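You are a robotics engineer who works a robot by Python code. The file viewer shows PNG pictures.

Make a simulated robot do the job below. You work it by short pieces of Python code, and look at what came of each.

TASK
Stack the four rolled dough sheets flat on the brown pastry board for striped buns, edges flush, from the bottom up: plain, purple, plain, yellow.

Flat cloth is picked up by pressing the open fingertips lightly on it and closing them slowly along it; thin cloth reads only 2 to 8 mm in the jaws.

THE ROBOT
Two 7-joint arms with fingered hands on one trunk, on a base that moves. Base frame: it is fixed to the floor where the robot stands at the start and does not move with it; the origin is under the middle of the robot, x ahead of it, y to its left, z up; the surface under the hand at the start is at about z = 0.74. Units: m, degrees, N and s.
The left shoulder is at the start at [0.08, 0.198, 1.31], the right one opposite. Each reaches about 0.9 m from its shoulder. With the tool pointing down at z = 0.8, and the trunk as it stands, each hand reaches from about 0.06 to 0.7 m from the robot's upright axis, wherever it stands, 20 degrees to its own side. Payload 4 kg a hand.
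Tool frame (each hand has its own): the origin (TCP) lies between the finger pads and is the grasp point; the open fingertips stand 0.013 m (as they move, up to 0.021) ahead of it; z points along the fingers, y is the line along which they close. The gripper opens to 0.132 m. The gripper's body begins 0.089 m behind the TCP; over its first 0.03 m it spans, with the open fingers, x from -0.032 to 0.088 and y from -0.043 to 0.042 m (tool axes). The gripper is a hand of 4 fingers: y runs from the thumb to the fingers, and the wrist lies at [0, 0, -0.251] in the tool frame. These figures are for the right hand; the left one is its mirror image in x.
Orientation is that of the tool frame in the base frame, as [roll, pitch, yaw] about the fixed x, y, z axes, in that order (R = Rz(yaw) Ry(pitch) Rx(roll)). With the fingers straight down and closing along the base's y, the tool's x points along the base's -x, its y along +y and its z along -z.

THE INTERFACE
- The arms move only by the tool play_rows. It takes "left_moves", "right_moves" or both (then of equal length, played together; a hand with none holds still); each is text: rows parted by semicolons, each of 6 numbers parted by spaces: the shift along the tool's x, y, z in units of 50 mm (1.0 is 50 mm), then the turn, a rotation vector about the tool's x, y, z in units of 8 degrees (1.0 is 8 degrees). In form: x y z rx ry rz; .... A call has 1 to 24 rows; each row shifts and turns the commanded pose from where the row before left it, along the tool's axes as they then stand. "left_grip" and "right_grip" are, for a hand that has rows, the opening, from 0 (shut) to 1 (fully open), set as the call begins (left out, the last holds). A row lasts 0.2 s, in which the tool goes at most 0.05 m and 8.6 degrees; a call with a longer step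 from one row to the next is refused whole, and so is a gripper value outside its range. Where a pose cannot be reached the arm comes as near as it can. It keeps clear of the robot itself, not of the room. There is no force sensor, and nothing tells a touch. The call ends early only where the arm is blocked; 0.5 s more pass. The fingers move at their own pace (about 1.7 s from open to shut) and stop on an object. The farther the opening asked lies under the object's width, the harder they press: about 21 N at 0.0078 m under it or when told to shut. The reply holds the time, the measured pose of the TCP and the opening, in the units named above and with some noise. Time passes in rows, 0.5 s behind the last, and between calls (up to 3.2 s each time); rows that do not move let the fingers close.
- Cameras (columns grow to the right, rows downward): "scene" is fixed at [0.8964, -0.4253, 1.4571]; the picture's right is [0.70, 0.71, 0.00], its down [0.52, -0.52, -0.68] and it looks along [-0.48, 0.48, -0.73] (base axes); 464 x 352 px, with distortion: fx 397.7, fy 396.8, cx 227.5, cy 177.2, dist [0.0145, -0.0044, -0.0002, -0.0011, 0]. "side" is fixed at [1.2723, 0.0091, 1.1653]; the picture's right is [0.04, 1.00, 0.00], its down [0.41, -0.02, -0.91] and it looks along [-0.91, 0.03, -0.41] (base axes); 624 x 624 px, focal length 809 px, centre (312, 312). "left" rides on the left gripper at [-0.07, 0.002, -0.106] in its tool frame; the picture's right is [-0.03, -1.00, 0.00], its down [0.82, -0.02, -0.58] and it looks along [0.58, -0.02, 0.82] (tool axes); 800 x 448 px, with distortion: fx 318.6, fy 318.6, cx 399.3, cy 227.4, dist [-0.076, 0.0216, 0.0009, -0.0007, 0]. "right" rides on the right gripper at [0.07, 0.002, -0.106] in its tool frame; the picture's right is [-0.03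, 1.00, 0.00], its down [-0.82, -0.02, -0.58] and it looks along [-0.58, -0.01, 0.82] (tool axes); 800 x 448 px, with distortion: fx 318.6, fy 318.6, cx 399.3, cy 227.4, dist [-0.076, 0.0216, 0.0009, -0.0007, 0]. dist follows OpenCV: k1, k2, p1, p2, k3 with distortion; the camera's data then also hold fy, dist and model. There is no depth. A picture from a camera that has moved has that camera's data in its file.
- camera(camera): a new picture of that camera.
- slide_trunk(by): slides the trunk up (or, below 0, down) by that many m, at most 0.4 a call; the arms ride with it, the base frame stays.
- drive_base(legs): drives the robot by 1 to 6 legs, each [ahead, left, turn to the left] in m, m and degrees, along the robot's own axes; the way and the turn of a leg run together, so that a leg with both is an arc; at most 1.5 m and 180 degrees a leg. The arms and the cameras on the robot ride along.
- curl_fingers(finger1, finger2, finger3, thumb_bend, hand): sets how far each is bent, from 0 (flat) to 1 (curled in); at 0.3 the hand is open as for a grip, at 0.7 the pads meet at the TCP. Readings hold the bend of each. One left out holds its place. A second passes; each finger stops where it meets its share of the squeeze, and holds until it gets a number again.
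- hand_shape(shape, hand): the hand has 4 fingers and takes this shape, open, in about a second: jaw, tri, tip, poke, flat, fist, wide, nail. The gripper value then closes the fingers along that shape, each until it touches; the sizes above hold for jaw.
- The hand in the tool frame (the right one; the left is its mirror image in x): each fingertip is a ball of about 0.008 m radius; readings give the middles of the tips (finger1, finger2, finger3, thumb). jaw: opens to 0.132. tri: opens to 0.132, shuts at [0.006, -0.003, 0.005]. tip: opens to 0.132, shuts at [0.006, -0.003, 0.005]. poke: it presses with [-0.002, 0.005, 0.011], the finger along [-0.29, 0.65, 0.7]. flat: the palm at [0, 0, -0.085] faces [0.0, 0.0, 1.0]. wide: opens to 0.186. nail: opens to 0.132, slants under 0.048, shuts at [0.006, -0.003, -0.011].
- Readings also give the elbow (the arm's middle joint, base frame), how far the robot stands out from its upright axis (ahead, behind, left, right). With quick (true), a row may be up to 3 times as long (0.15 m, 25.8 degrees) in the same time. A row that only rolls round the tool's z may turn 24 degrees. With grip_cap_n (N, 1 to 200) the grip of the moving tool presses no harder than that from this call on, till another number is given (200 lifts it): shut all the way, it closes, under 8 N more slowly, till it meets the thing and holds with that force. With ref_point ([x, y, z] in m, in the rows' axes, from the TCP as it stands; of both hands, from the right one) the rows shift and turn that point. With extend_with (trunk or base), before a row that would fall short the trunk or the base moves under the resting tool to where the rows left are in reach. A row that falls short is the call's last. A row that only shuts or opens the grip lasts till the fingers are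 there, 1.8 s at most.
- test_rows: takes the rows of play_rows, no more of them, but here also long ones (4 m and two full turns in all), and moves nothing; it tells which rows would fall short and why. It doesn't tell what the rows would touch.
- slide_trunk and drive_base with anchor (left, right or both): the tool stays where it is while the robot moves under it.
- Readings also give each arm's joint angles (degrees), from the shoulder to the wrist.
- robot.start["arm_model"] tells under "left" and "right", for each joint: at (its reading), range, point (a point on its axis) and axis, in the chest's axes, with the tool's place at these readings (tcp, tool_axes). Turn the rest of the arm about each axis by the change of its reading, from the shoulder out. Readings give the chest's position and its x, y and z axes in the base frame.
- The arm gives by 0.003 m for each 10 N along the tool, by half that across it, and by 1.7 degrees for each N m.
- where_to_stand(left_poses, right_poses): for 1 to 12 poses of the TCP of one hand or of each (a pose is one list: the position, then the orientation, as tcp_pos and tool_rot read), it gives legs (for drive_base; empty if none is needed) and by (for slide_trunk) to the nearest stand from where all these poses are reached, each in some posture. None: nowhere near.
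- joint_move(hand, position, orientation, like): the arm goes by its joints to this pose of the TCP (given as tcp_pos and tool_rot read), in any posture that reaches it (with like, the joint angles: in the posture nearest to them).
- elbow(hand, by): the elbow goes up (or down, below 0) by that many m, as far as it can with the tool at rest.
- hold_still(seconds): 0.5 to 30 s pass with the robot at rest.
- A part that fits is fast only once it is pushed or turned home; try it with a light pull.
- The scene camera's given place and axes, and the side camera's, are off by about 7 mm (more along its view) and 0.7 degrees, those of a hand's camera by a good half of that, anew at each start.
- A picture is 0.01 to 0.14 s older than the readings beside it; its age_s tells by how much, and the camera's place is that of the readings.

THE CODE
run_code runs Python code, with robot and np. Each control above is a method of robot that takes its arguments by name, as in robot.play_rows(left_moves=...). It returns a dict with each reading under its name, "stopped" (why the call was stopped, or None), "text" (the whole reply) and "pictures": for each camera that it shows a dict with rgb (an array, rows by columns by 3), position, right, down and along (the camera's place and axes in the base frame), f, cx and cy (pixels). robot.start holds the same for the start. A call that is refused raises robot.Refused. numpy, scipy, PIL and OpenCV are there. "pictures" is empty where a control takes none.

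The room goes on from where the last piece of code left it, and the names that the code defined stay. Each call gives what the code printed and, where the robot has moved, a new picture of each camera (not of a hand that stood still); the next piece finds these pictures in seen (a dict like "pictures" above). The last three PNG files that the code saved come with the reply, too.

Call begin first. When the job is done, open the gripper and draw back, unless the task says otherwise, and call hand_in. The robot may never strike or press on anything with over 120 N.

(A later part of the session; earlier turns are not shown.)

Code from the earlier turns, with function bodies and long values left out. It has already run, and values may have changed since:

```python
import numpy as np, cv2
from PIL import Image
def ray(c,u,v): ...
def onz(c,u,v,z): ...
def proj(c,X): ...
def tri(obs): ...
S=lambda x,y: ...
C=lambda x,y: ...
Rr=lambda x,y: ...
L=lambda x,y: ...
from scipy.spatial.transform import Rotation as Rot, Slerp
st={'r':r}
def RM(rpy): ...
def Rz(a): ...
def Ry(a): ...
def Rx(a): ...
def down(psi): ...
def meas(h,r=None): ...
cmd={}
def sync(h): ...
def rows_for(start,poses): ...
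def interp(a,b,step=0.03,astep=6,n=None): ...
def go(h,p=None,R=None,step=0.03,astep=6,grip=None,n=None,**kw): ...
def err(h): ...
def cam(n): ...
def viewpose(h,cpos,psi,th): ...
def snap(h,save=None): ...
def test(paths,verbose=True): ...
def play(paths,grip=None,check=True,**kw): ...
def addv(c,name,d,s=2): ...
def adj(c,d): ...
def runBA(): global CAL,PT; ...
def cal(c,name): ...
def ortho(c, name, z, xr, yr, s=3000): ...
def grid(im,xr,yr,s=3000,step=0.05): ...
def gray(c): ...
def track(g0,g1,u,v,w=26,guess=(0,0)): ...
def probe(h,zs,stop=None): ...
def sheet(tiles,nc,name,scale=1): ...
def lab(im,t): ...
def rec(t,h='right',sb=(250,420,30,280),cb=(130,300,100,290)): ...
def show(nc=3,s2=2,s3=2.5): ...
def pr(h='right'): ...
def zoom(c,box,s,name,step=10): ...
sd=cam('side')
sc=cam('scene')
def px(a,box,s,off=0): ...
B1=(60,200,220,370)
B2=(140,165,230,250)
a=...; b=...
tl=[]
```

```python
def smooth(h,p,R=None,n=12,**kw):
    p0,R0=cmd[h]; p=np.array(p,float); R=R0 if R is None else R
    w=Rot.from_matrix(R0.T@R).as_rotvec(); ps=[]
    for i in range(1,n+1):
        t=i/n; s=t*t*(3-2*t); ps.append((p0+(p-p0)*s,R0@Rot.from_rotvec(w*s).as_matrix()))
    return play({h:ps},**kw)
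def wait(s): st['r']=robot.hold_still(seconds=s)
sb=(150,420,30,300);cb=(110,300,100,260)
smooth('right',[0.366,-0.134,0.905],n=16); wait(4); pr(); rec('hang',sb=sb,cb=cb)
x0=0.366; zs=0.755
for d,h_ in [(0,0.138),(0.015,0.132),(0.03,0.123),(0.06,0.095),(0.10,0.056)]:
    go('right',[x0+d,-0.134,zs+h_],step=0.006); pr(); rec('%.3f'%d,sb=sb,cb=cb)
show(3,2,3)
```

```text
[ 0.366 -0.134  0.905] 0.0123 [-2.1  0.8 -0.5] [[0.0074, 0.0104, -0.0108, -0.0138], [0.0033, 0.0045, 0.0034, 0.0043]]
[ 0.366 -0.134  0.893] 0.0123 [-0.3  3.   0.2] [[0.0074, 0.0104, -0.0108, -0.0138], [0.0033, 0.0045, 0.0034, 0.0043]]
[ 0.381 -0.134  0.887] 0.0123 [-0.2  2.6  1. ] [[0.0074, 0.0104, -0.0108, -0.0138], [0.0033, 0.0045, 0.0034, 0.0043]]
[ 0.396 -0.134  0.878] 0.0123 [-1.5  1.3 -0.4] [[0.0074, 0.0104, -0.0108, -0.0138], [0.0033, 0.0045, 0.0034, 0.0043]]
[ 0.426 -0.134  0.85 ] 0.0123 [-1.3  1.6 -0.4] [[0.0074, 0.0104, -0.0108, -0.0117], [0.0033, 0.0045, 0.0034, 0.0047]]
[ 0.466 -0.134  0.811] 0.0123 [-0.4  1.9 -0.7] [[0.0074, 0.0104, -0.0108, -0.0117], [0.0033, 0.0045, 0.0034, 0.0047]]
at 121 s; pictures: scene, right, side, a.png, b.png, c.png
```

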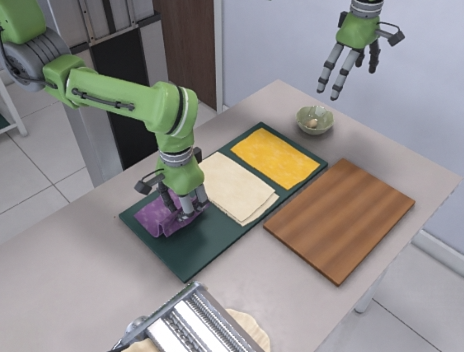

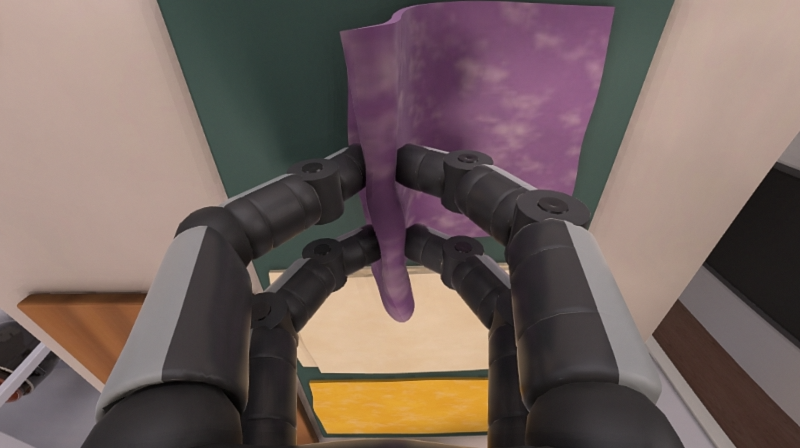

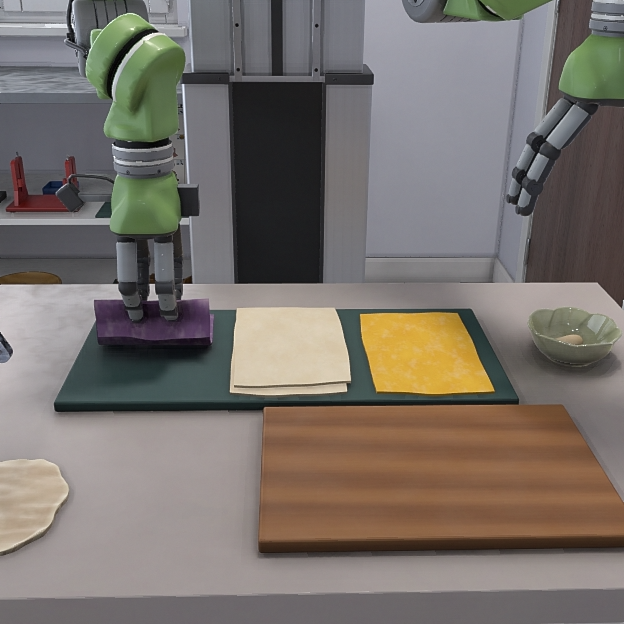

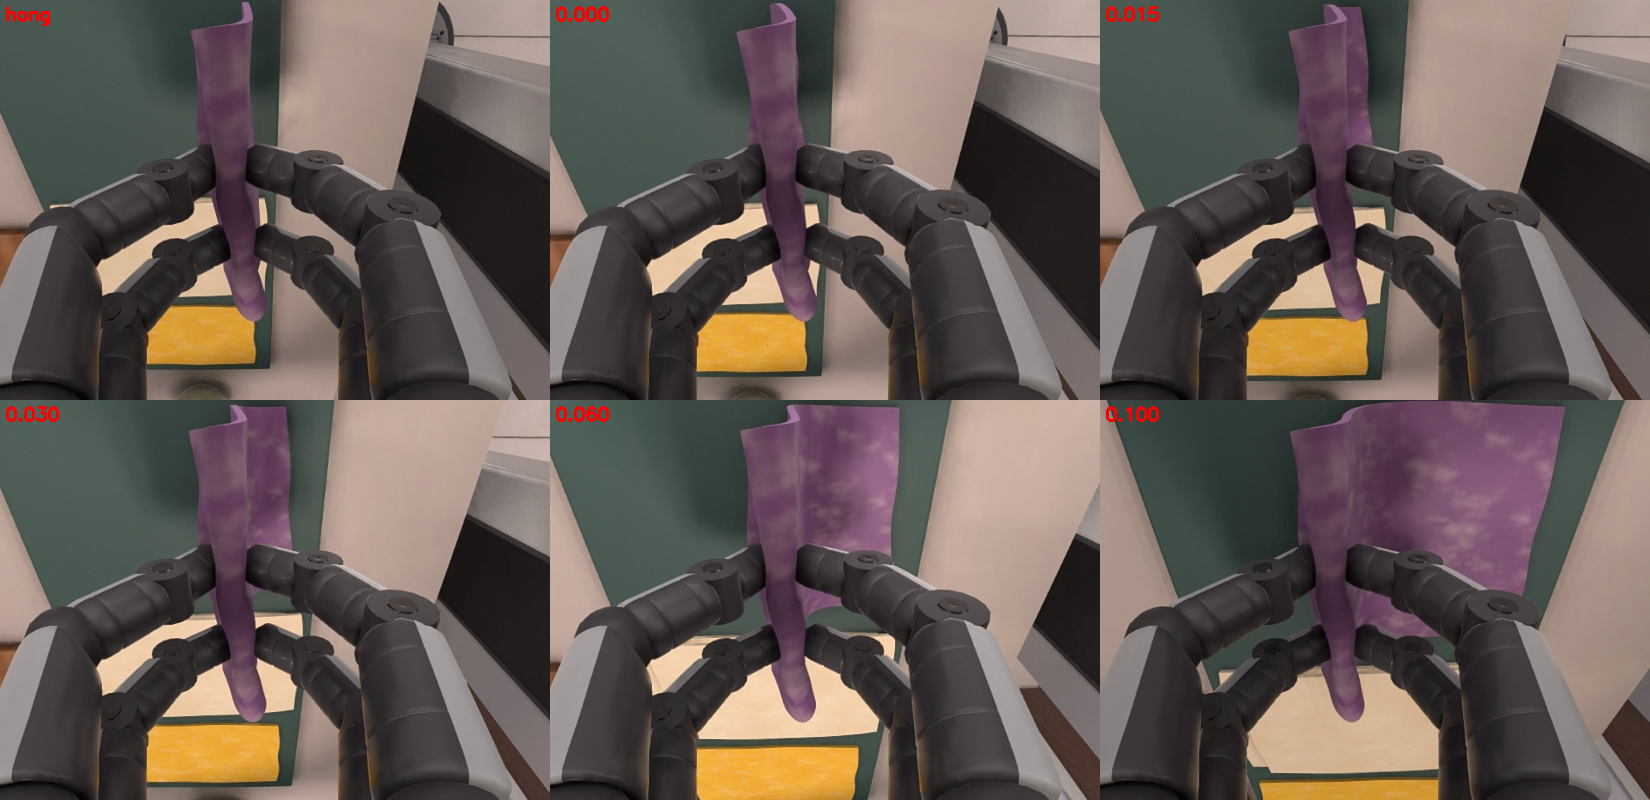

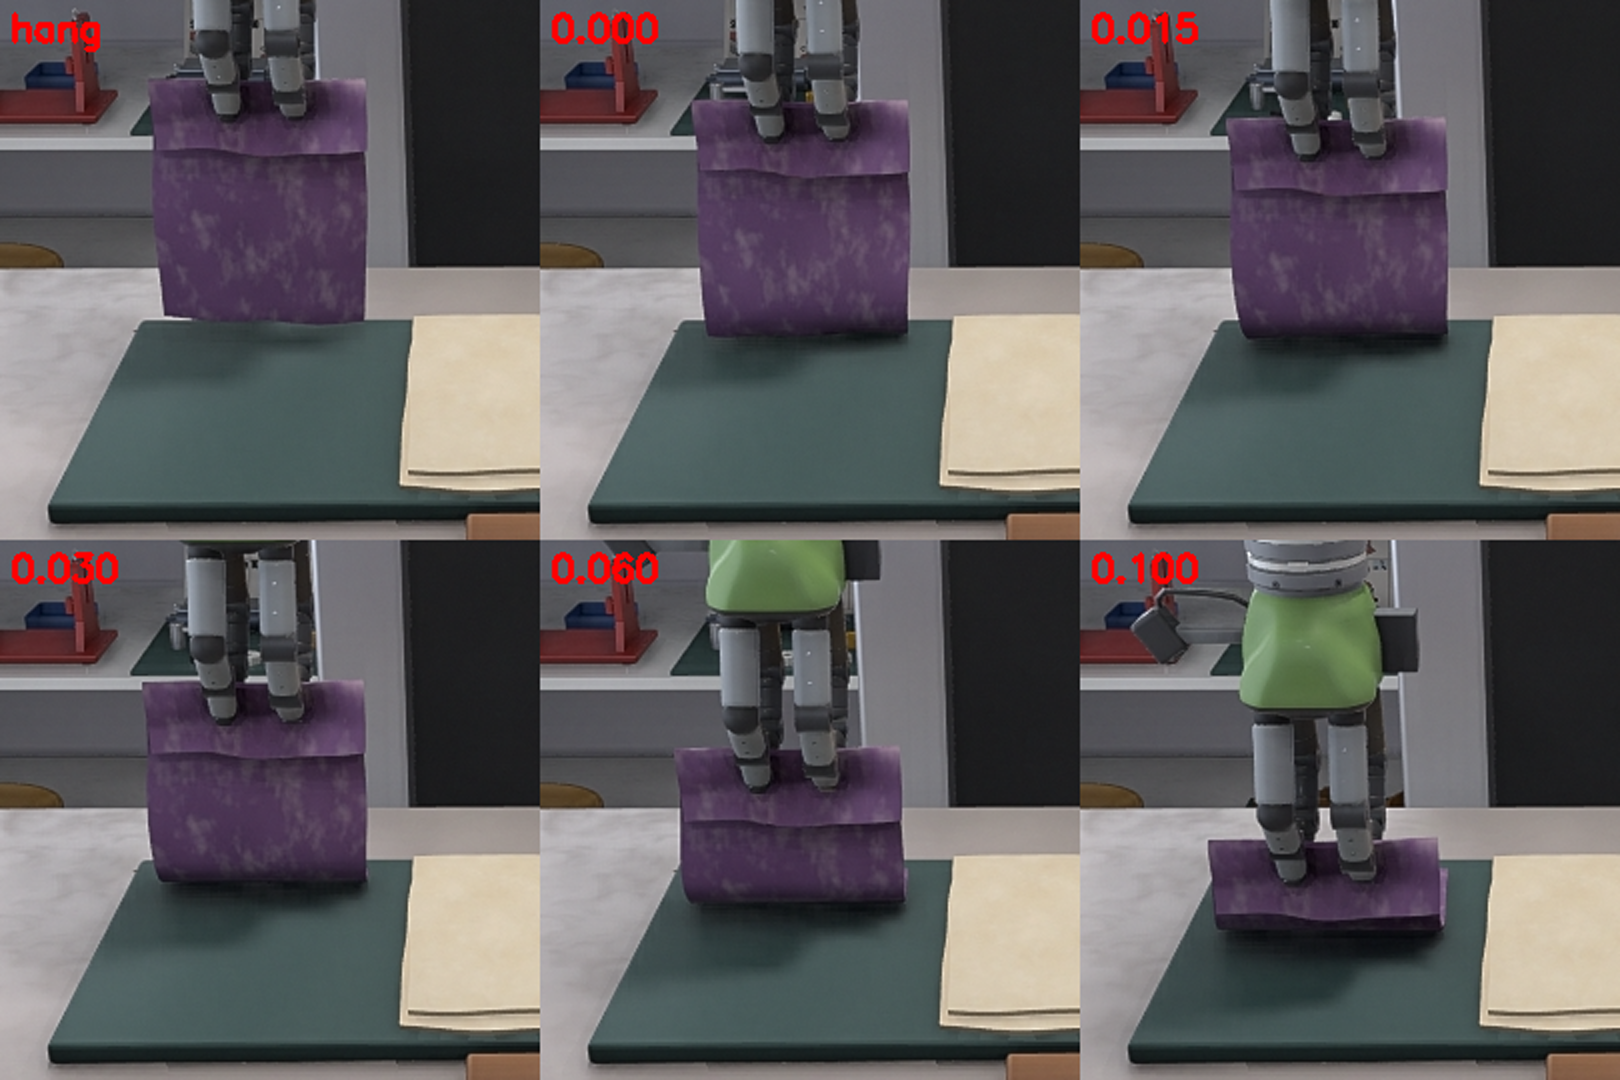

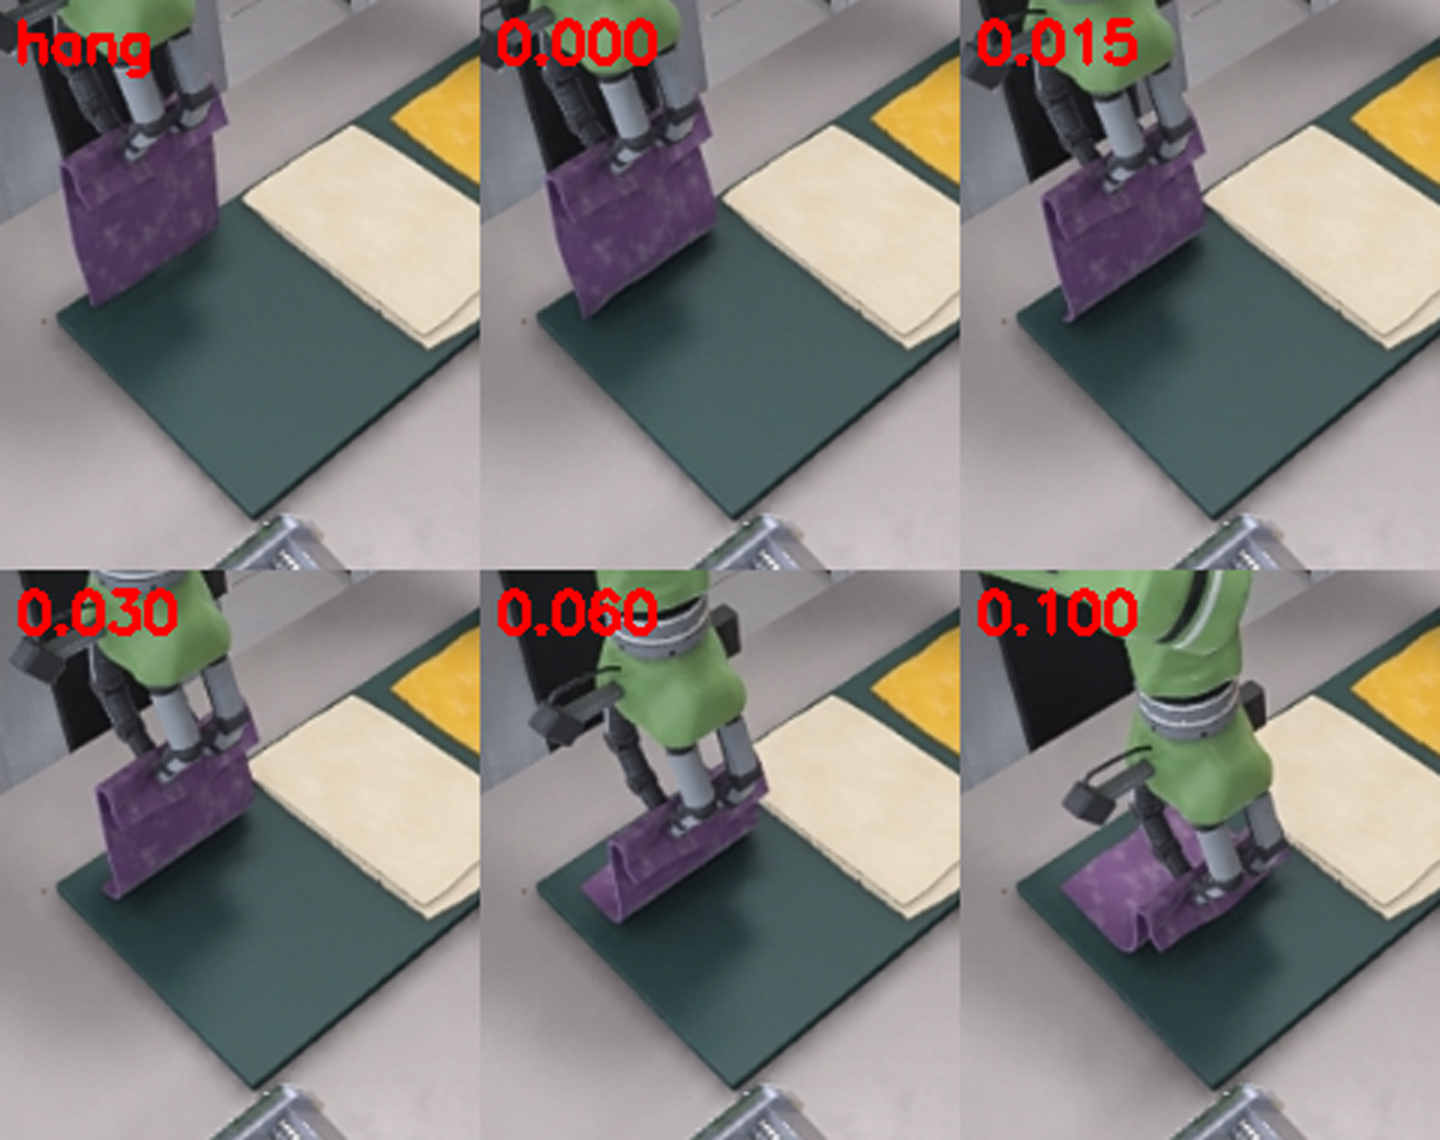

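```python
sb=(280,420,30,260);cb=(180,300,110,250)
for d,h_ in [(0.131,0.036),(0.132,0.027),(0.131,0.020),(0.131,0.0135)]:
    go('right',[x0+d,-0.134,zs+h_],step=0.005); pr(); rec('%.3f'%h_,sb=sb,cb=cb)
show(2,3,4)
```

```text
[ 0.497 -0.134  0.791] 0.0123 [-1.6  0.8 -1.7] [[0.0074, 0.0104, -0.0108, -0.0117], [0.0033, 0.0045, 0.0034, 0.0047]]
[ 0.498 -0.134  0.782] 0.0123 [-1.4  0.8 -1. ] [[0.0074, 0.0104, -0.0108, -0.0117], [0.0033, 0.0045, 0.0034, 0.0047]]
[ 0.497 -0.134  0.775] 0.0123 [-0.7  2.5 -0.1] [[0.0074, 0.0104, -0.0108, -0.0117], [0.0033, 0.0045, 0.0034, 0.0047]]
[ 0.497  -0.134   0.7685] 0.0123 [-0.4  3.7  0.2] [[0.0074, 0.0104, -0.0108, -0.0117], [0.0033, 0.0045, 0.0034, 0.0047]]
at 125 s; pictures: scene, right, side, a.png, b.png, c.png
```

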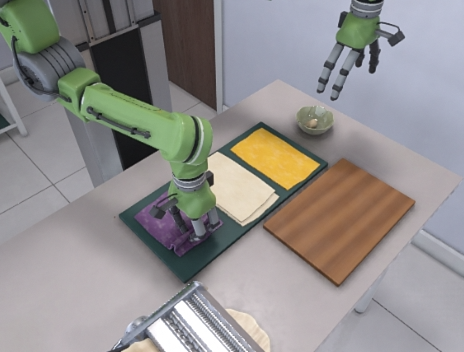

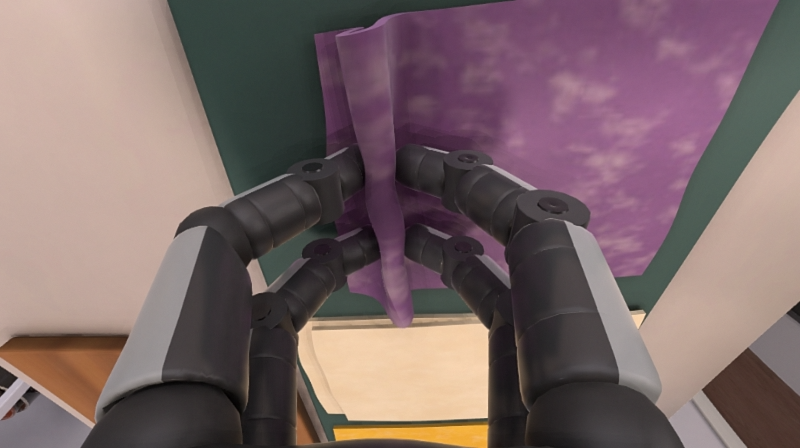

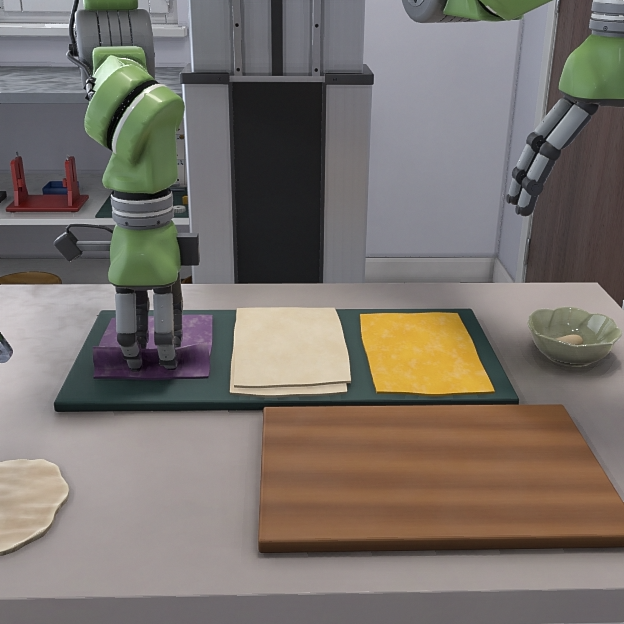

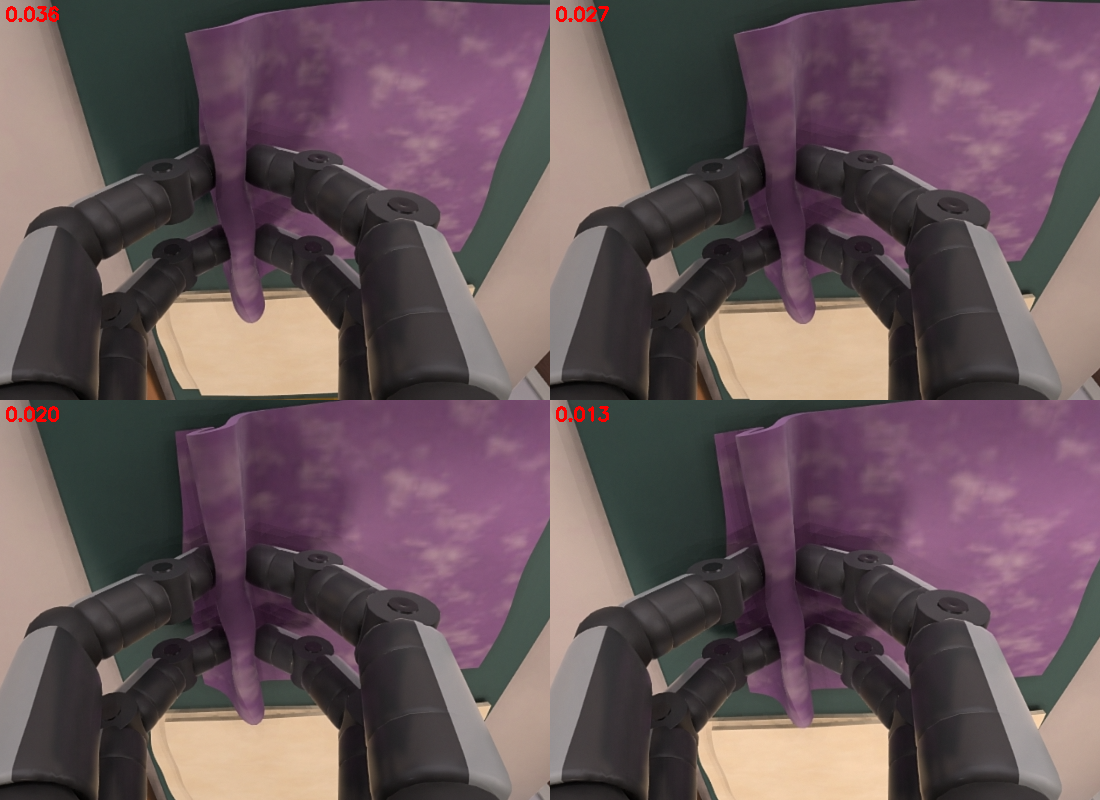

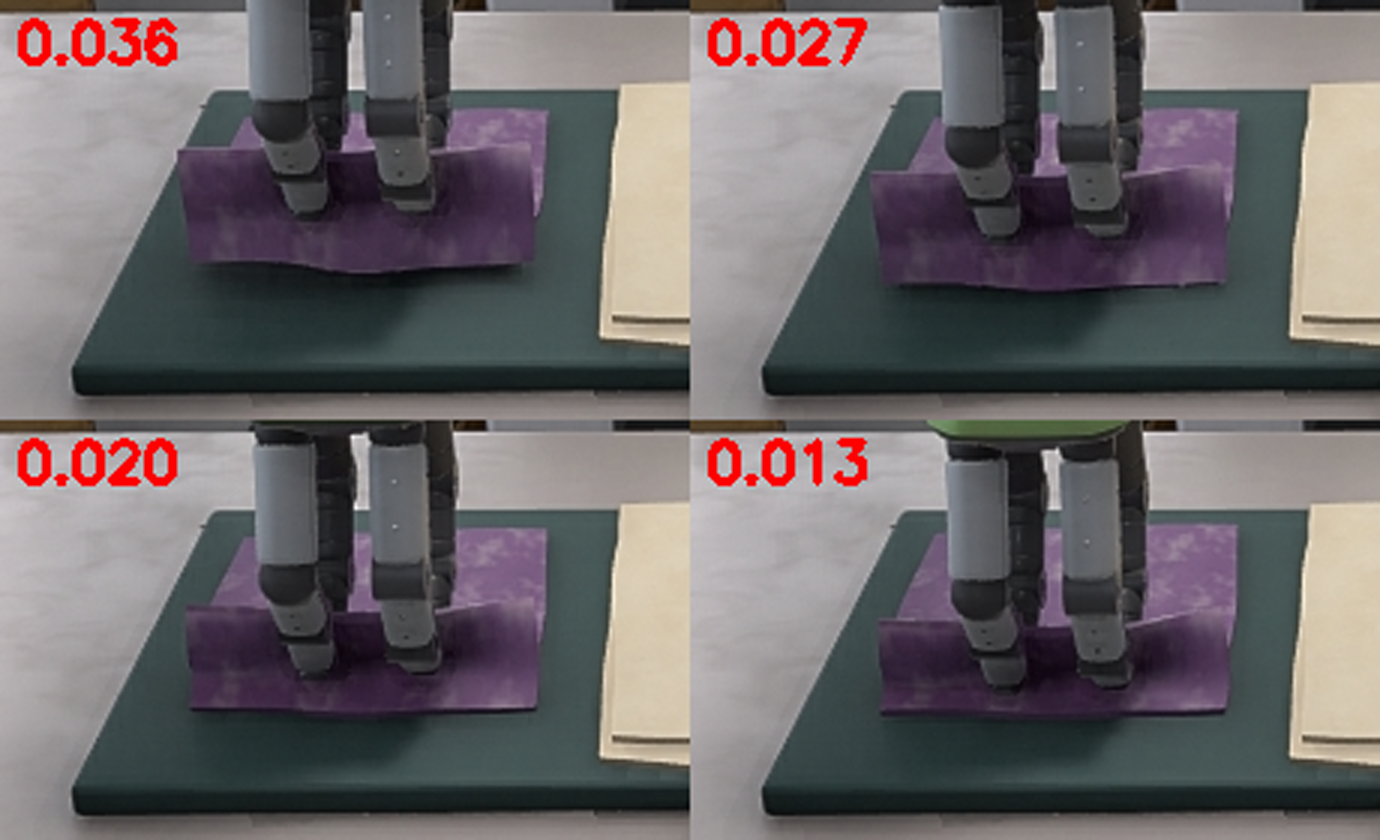

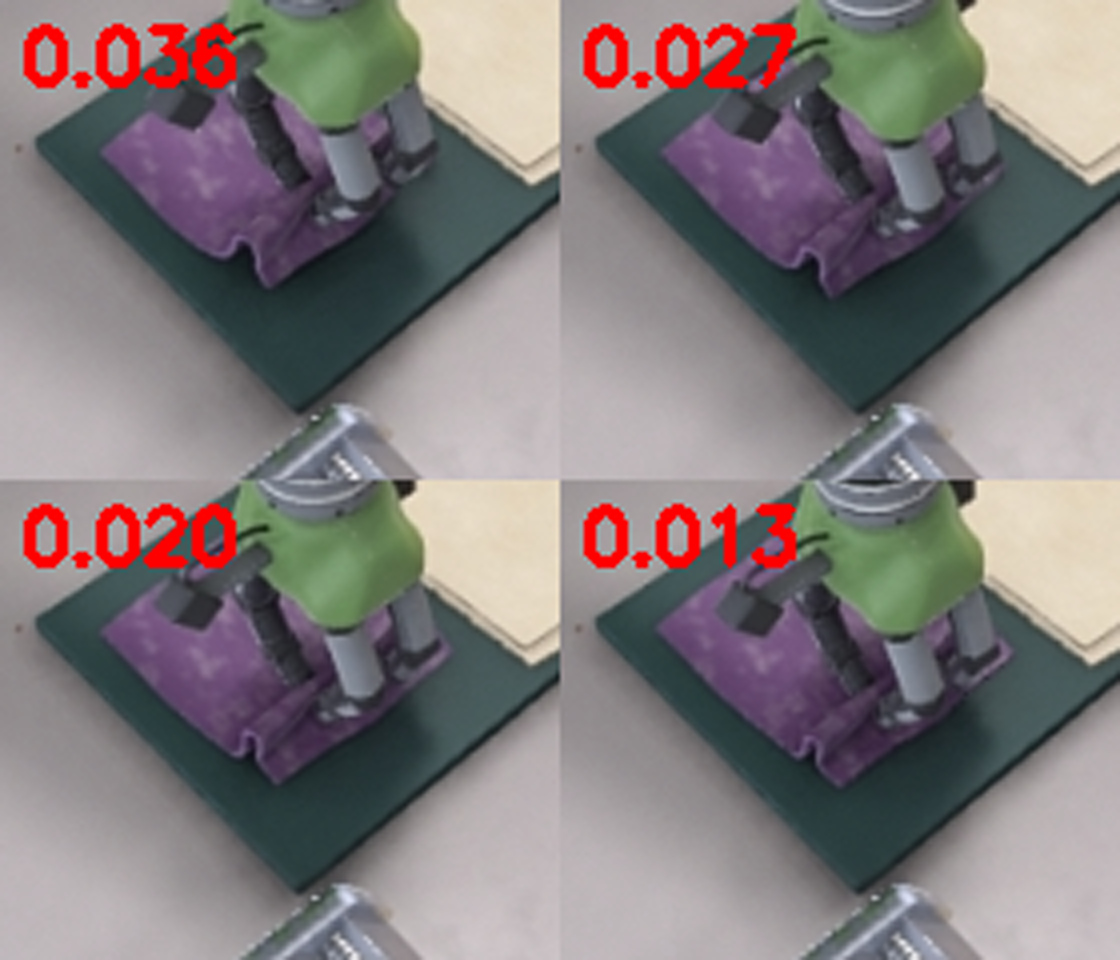

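```python
for g in [0.18,0.28,0.40,0.52]:
    w=g*0.132
    go('right',[x0+0.131+(w-0.010)/2,-0.134,0.770],grip=g,n=2,check=False); pr(); rec('%.2f'%g,sb=sb,cb=cb)
show(2,3,4)
```

```text
[ 0.5039 -0.134   0.77  ] 0.0249 [ 0.2  1.6 -1.3] [[0.0208, 0.0204, -0.0205, -0.0197], [0.005, 0.0048, 0.0046, 0.0049]]
[ 0.5105 -0.134   0.77  ] 0.0369 [-0.6  2.6 -0.9] [[0.0256, 0.0254, -0.0271, -0.0258], [0.0065, 0.0056, 0.0041, 0.0048]]
[ 0.5184 -0.134   0.77  ] 0.0528 [ 0.   1.6 -2. ] [[0.0343, 0.0334, -0.0338, -0.0336], [0.0067, 0.0046, 0.0054, 0.0049]]
[ 0.5263 -0.134   0.77  ] 0.0678 [-0.8 -0.4 -1.3] [[0.0413, 0.0432, -0.0418, -0.0427], [0.0062, 0.0056, 0.0054, 0.0047]]
at 129 s; pictures: scene, right, side, a.png, b.png, c.png
```

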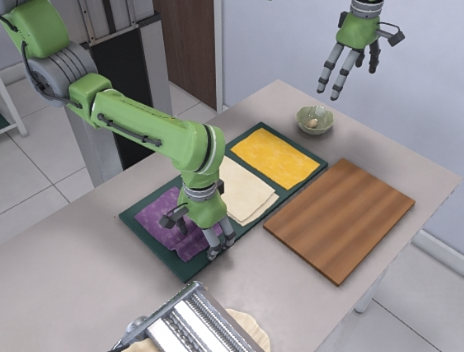

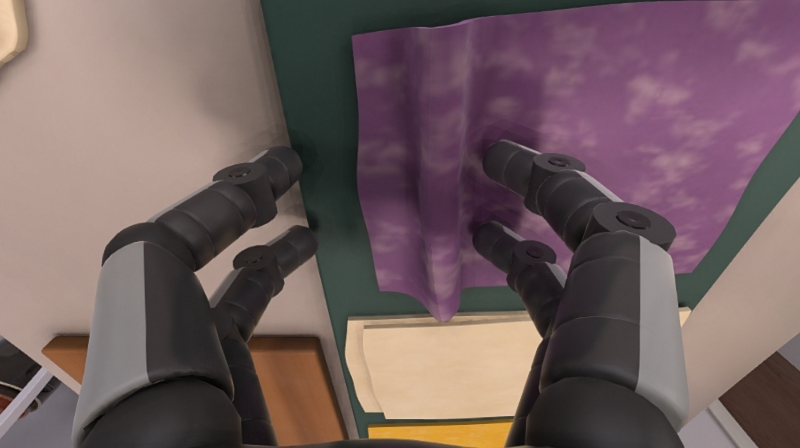

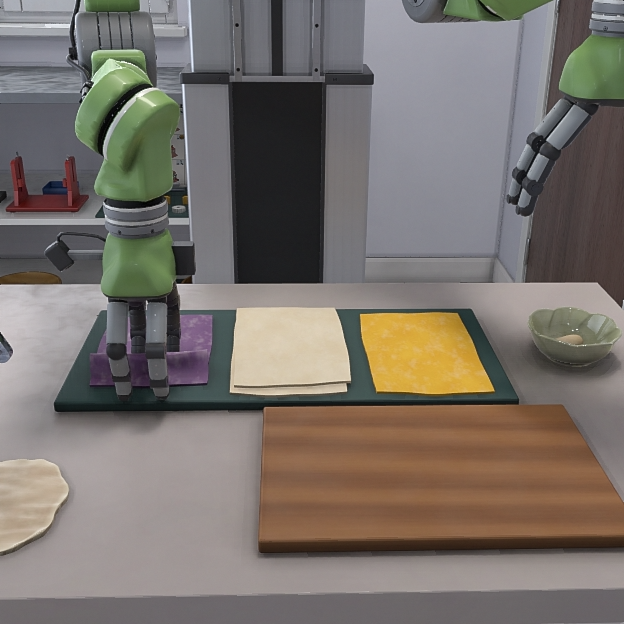

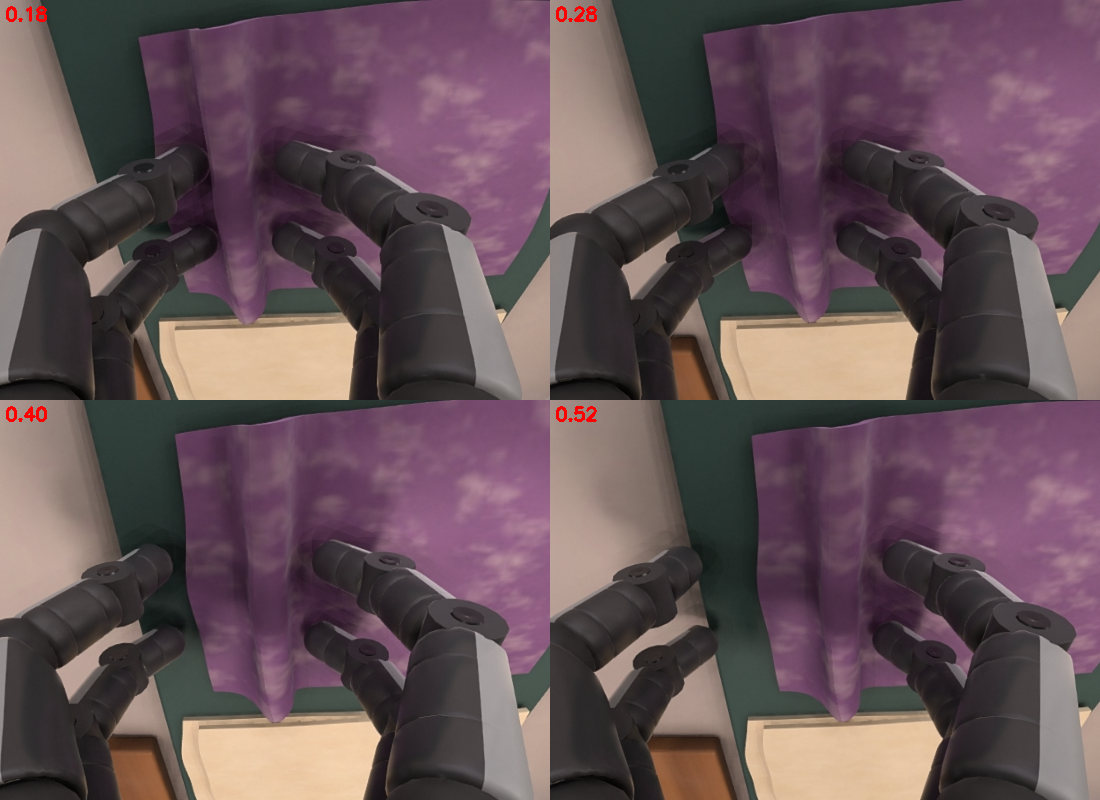

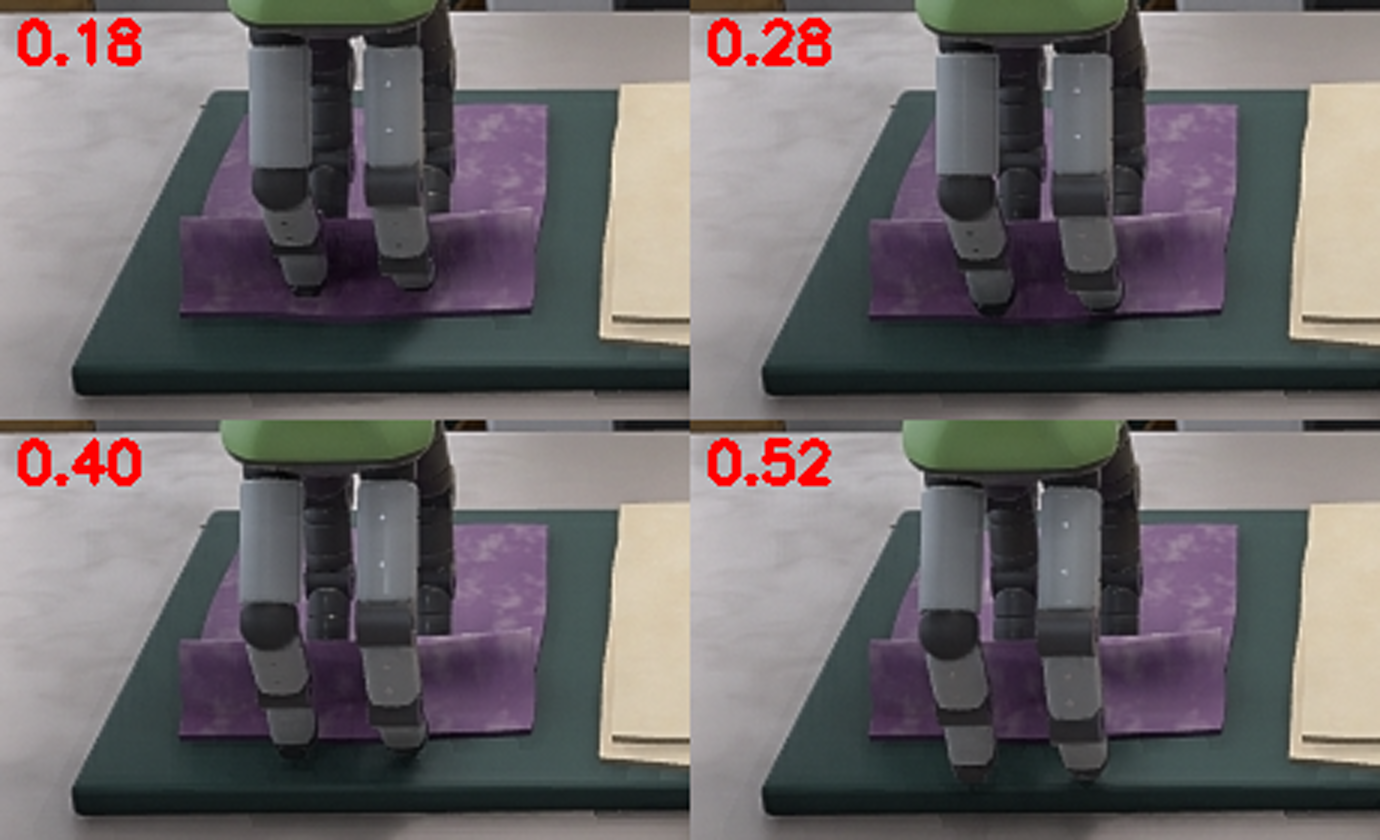

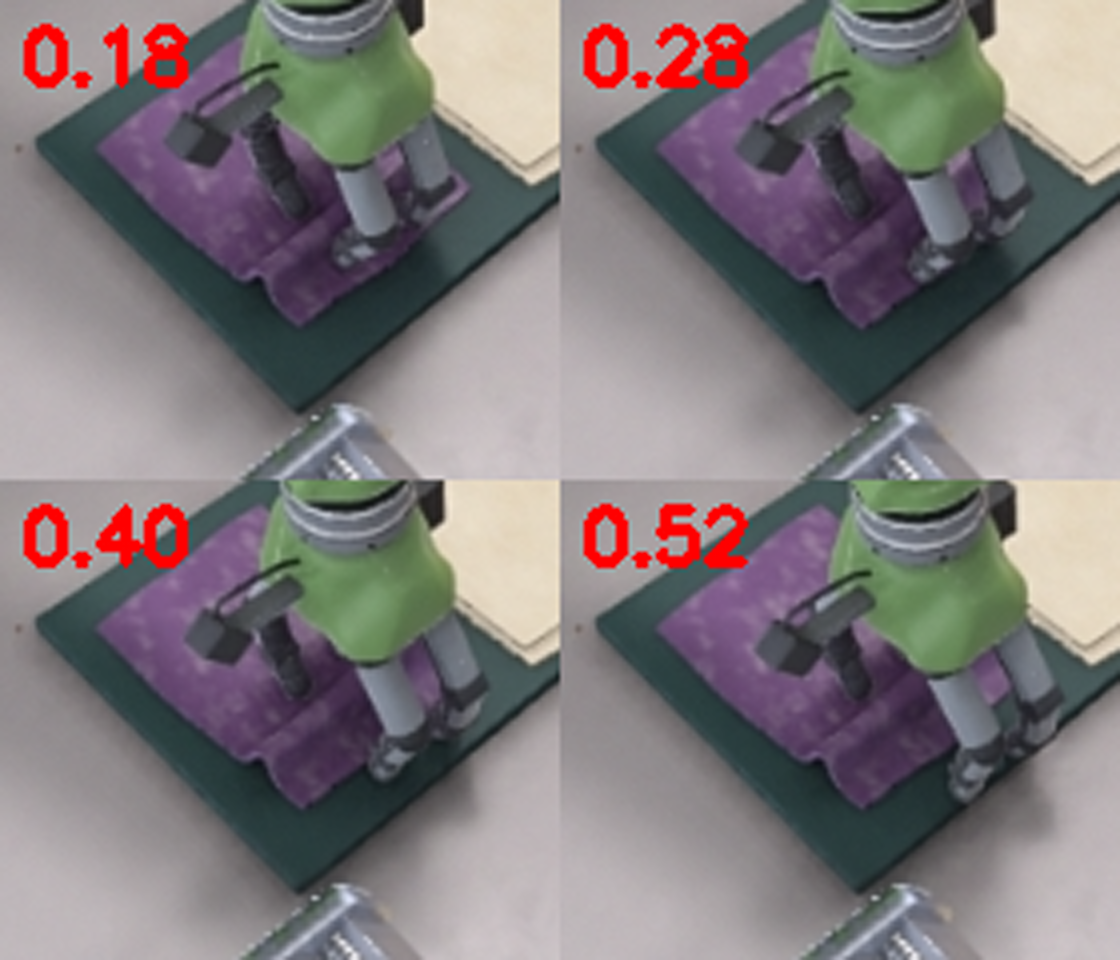

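```python
go('right',[0.526,-0.136,0.80],step=0.01)
Rt=down(90)@Rx(-10)
tipo=np.array([0,-0.042,0.005])
print((Rt@tipo),(Rt@np.array([0,0.042,0.005])))
def tipgo(h,p,R,tip,**kw): return go(h,np.array(p)-R@tip,R,**kw)
c=cam('right'); print(onz(cal(c,'right'),*proj(cal(c,'right'),[0.535,-0.137,0.7575])[0],0.7575))
tipgo('right',[0.527,-0.136,0.795],Rt,tipo,step=0.01)
c=cam('right'); im=np.ascontiguousarray(c['rgb']).copy()
for X in [[0.527,-0.154,0.7575],[0.527,-0.118,0.7575]]:
    u,v=proj(cal(c,'right'),X)[0]; cv2.circle(im,(int(u),int(v)),3,(0,255,0),-1)
Image.fromarray(im).save('a.png')
```

```text
[ 4.04936847e-02 -8.99140423e-18 -1.22172622e-02] [-4.22301665e-02  9.37698064e-18  2.36918470e-03]
[ 0.535  -0.137   0.7575]
at 132 s; pictures: scene, right, side, a.png
```

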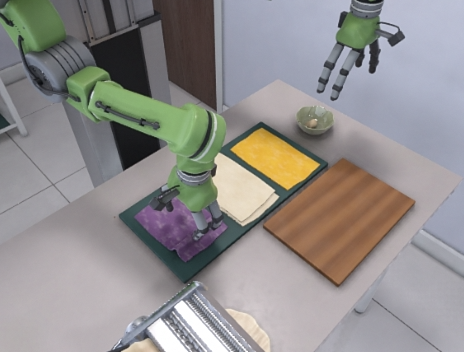

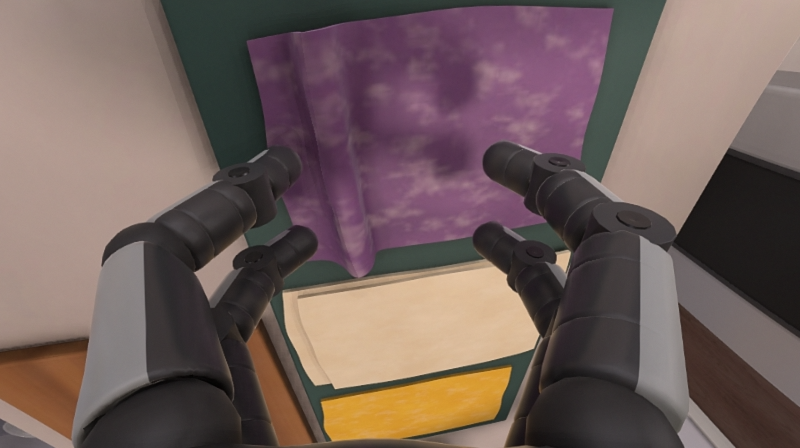

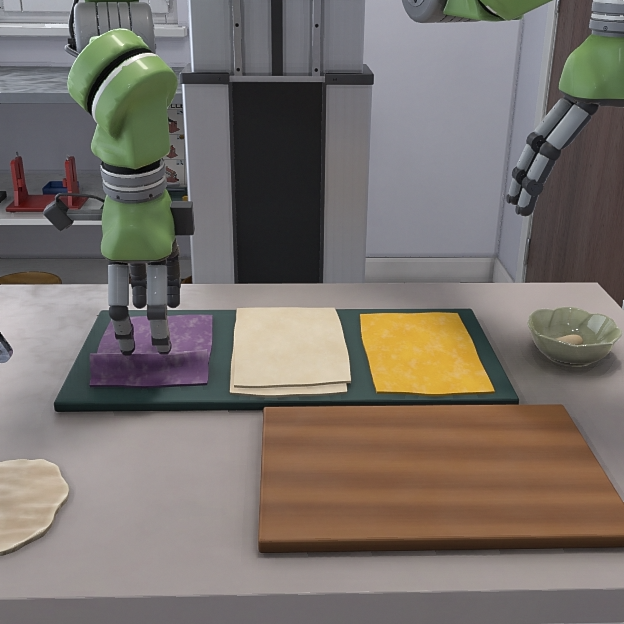

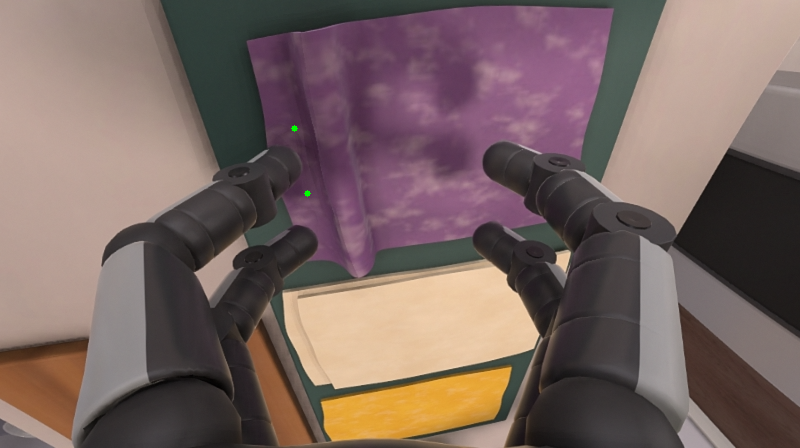

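```python
tipgo('right',[0.532,-0.137,0.775],Rt,tipo,step=0.007)
tipgo('right',[0.532,-0.137,0.7635],Rt,tipo,step=0.004); pr(); rec('down',sb=sb,cb=cb)
for dx in [0.006,0.012,0.018]:
    tipgo('right',[0.532+dx,-0.137,0.7635],Rt,tipo,step=0.003); pr(); rec(dx,sb=sb,cb=cb)
show(2,3,4)
```

```text
[ 0.4915 -0.137   0.7757] 0.0678 [0.1 2.3 0.1] [[0.0413, 0.0432, -0.0418, -0.0427], [0.0062, 0.0056, 0.0054, 0.0047]]
[ 0.4975 -0.137   0.7757] 0.0673 [-0.1  2.  -0.9] [[0.0413, 0.0432, -0.0405, -0.0427], [0.0062, 0.0056, 0.0046, 0.0047]]
[ 0.5035 -0.137   0.7757] 0.068 [-0.   3.   0.2] [[0.0413, 0.0432, -0.0424, -0.0427], [0.0062, 0.0056, 0.0056, 0.0047]]
[ 0.5095 -0.137   0.7757] 0.0679 [-0.6  2.4 -0.1] [[0.0413, 0.0432, -0.0406, -0.0427], [0.0062, 0.0056, 0.0066, 0.0047]]
at 136 s; pictures: scene, right, side, a.png, b.png, c.png
```

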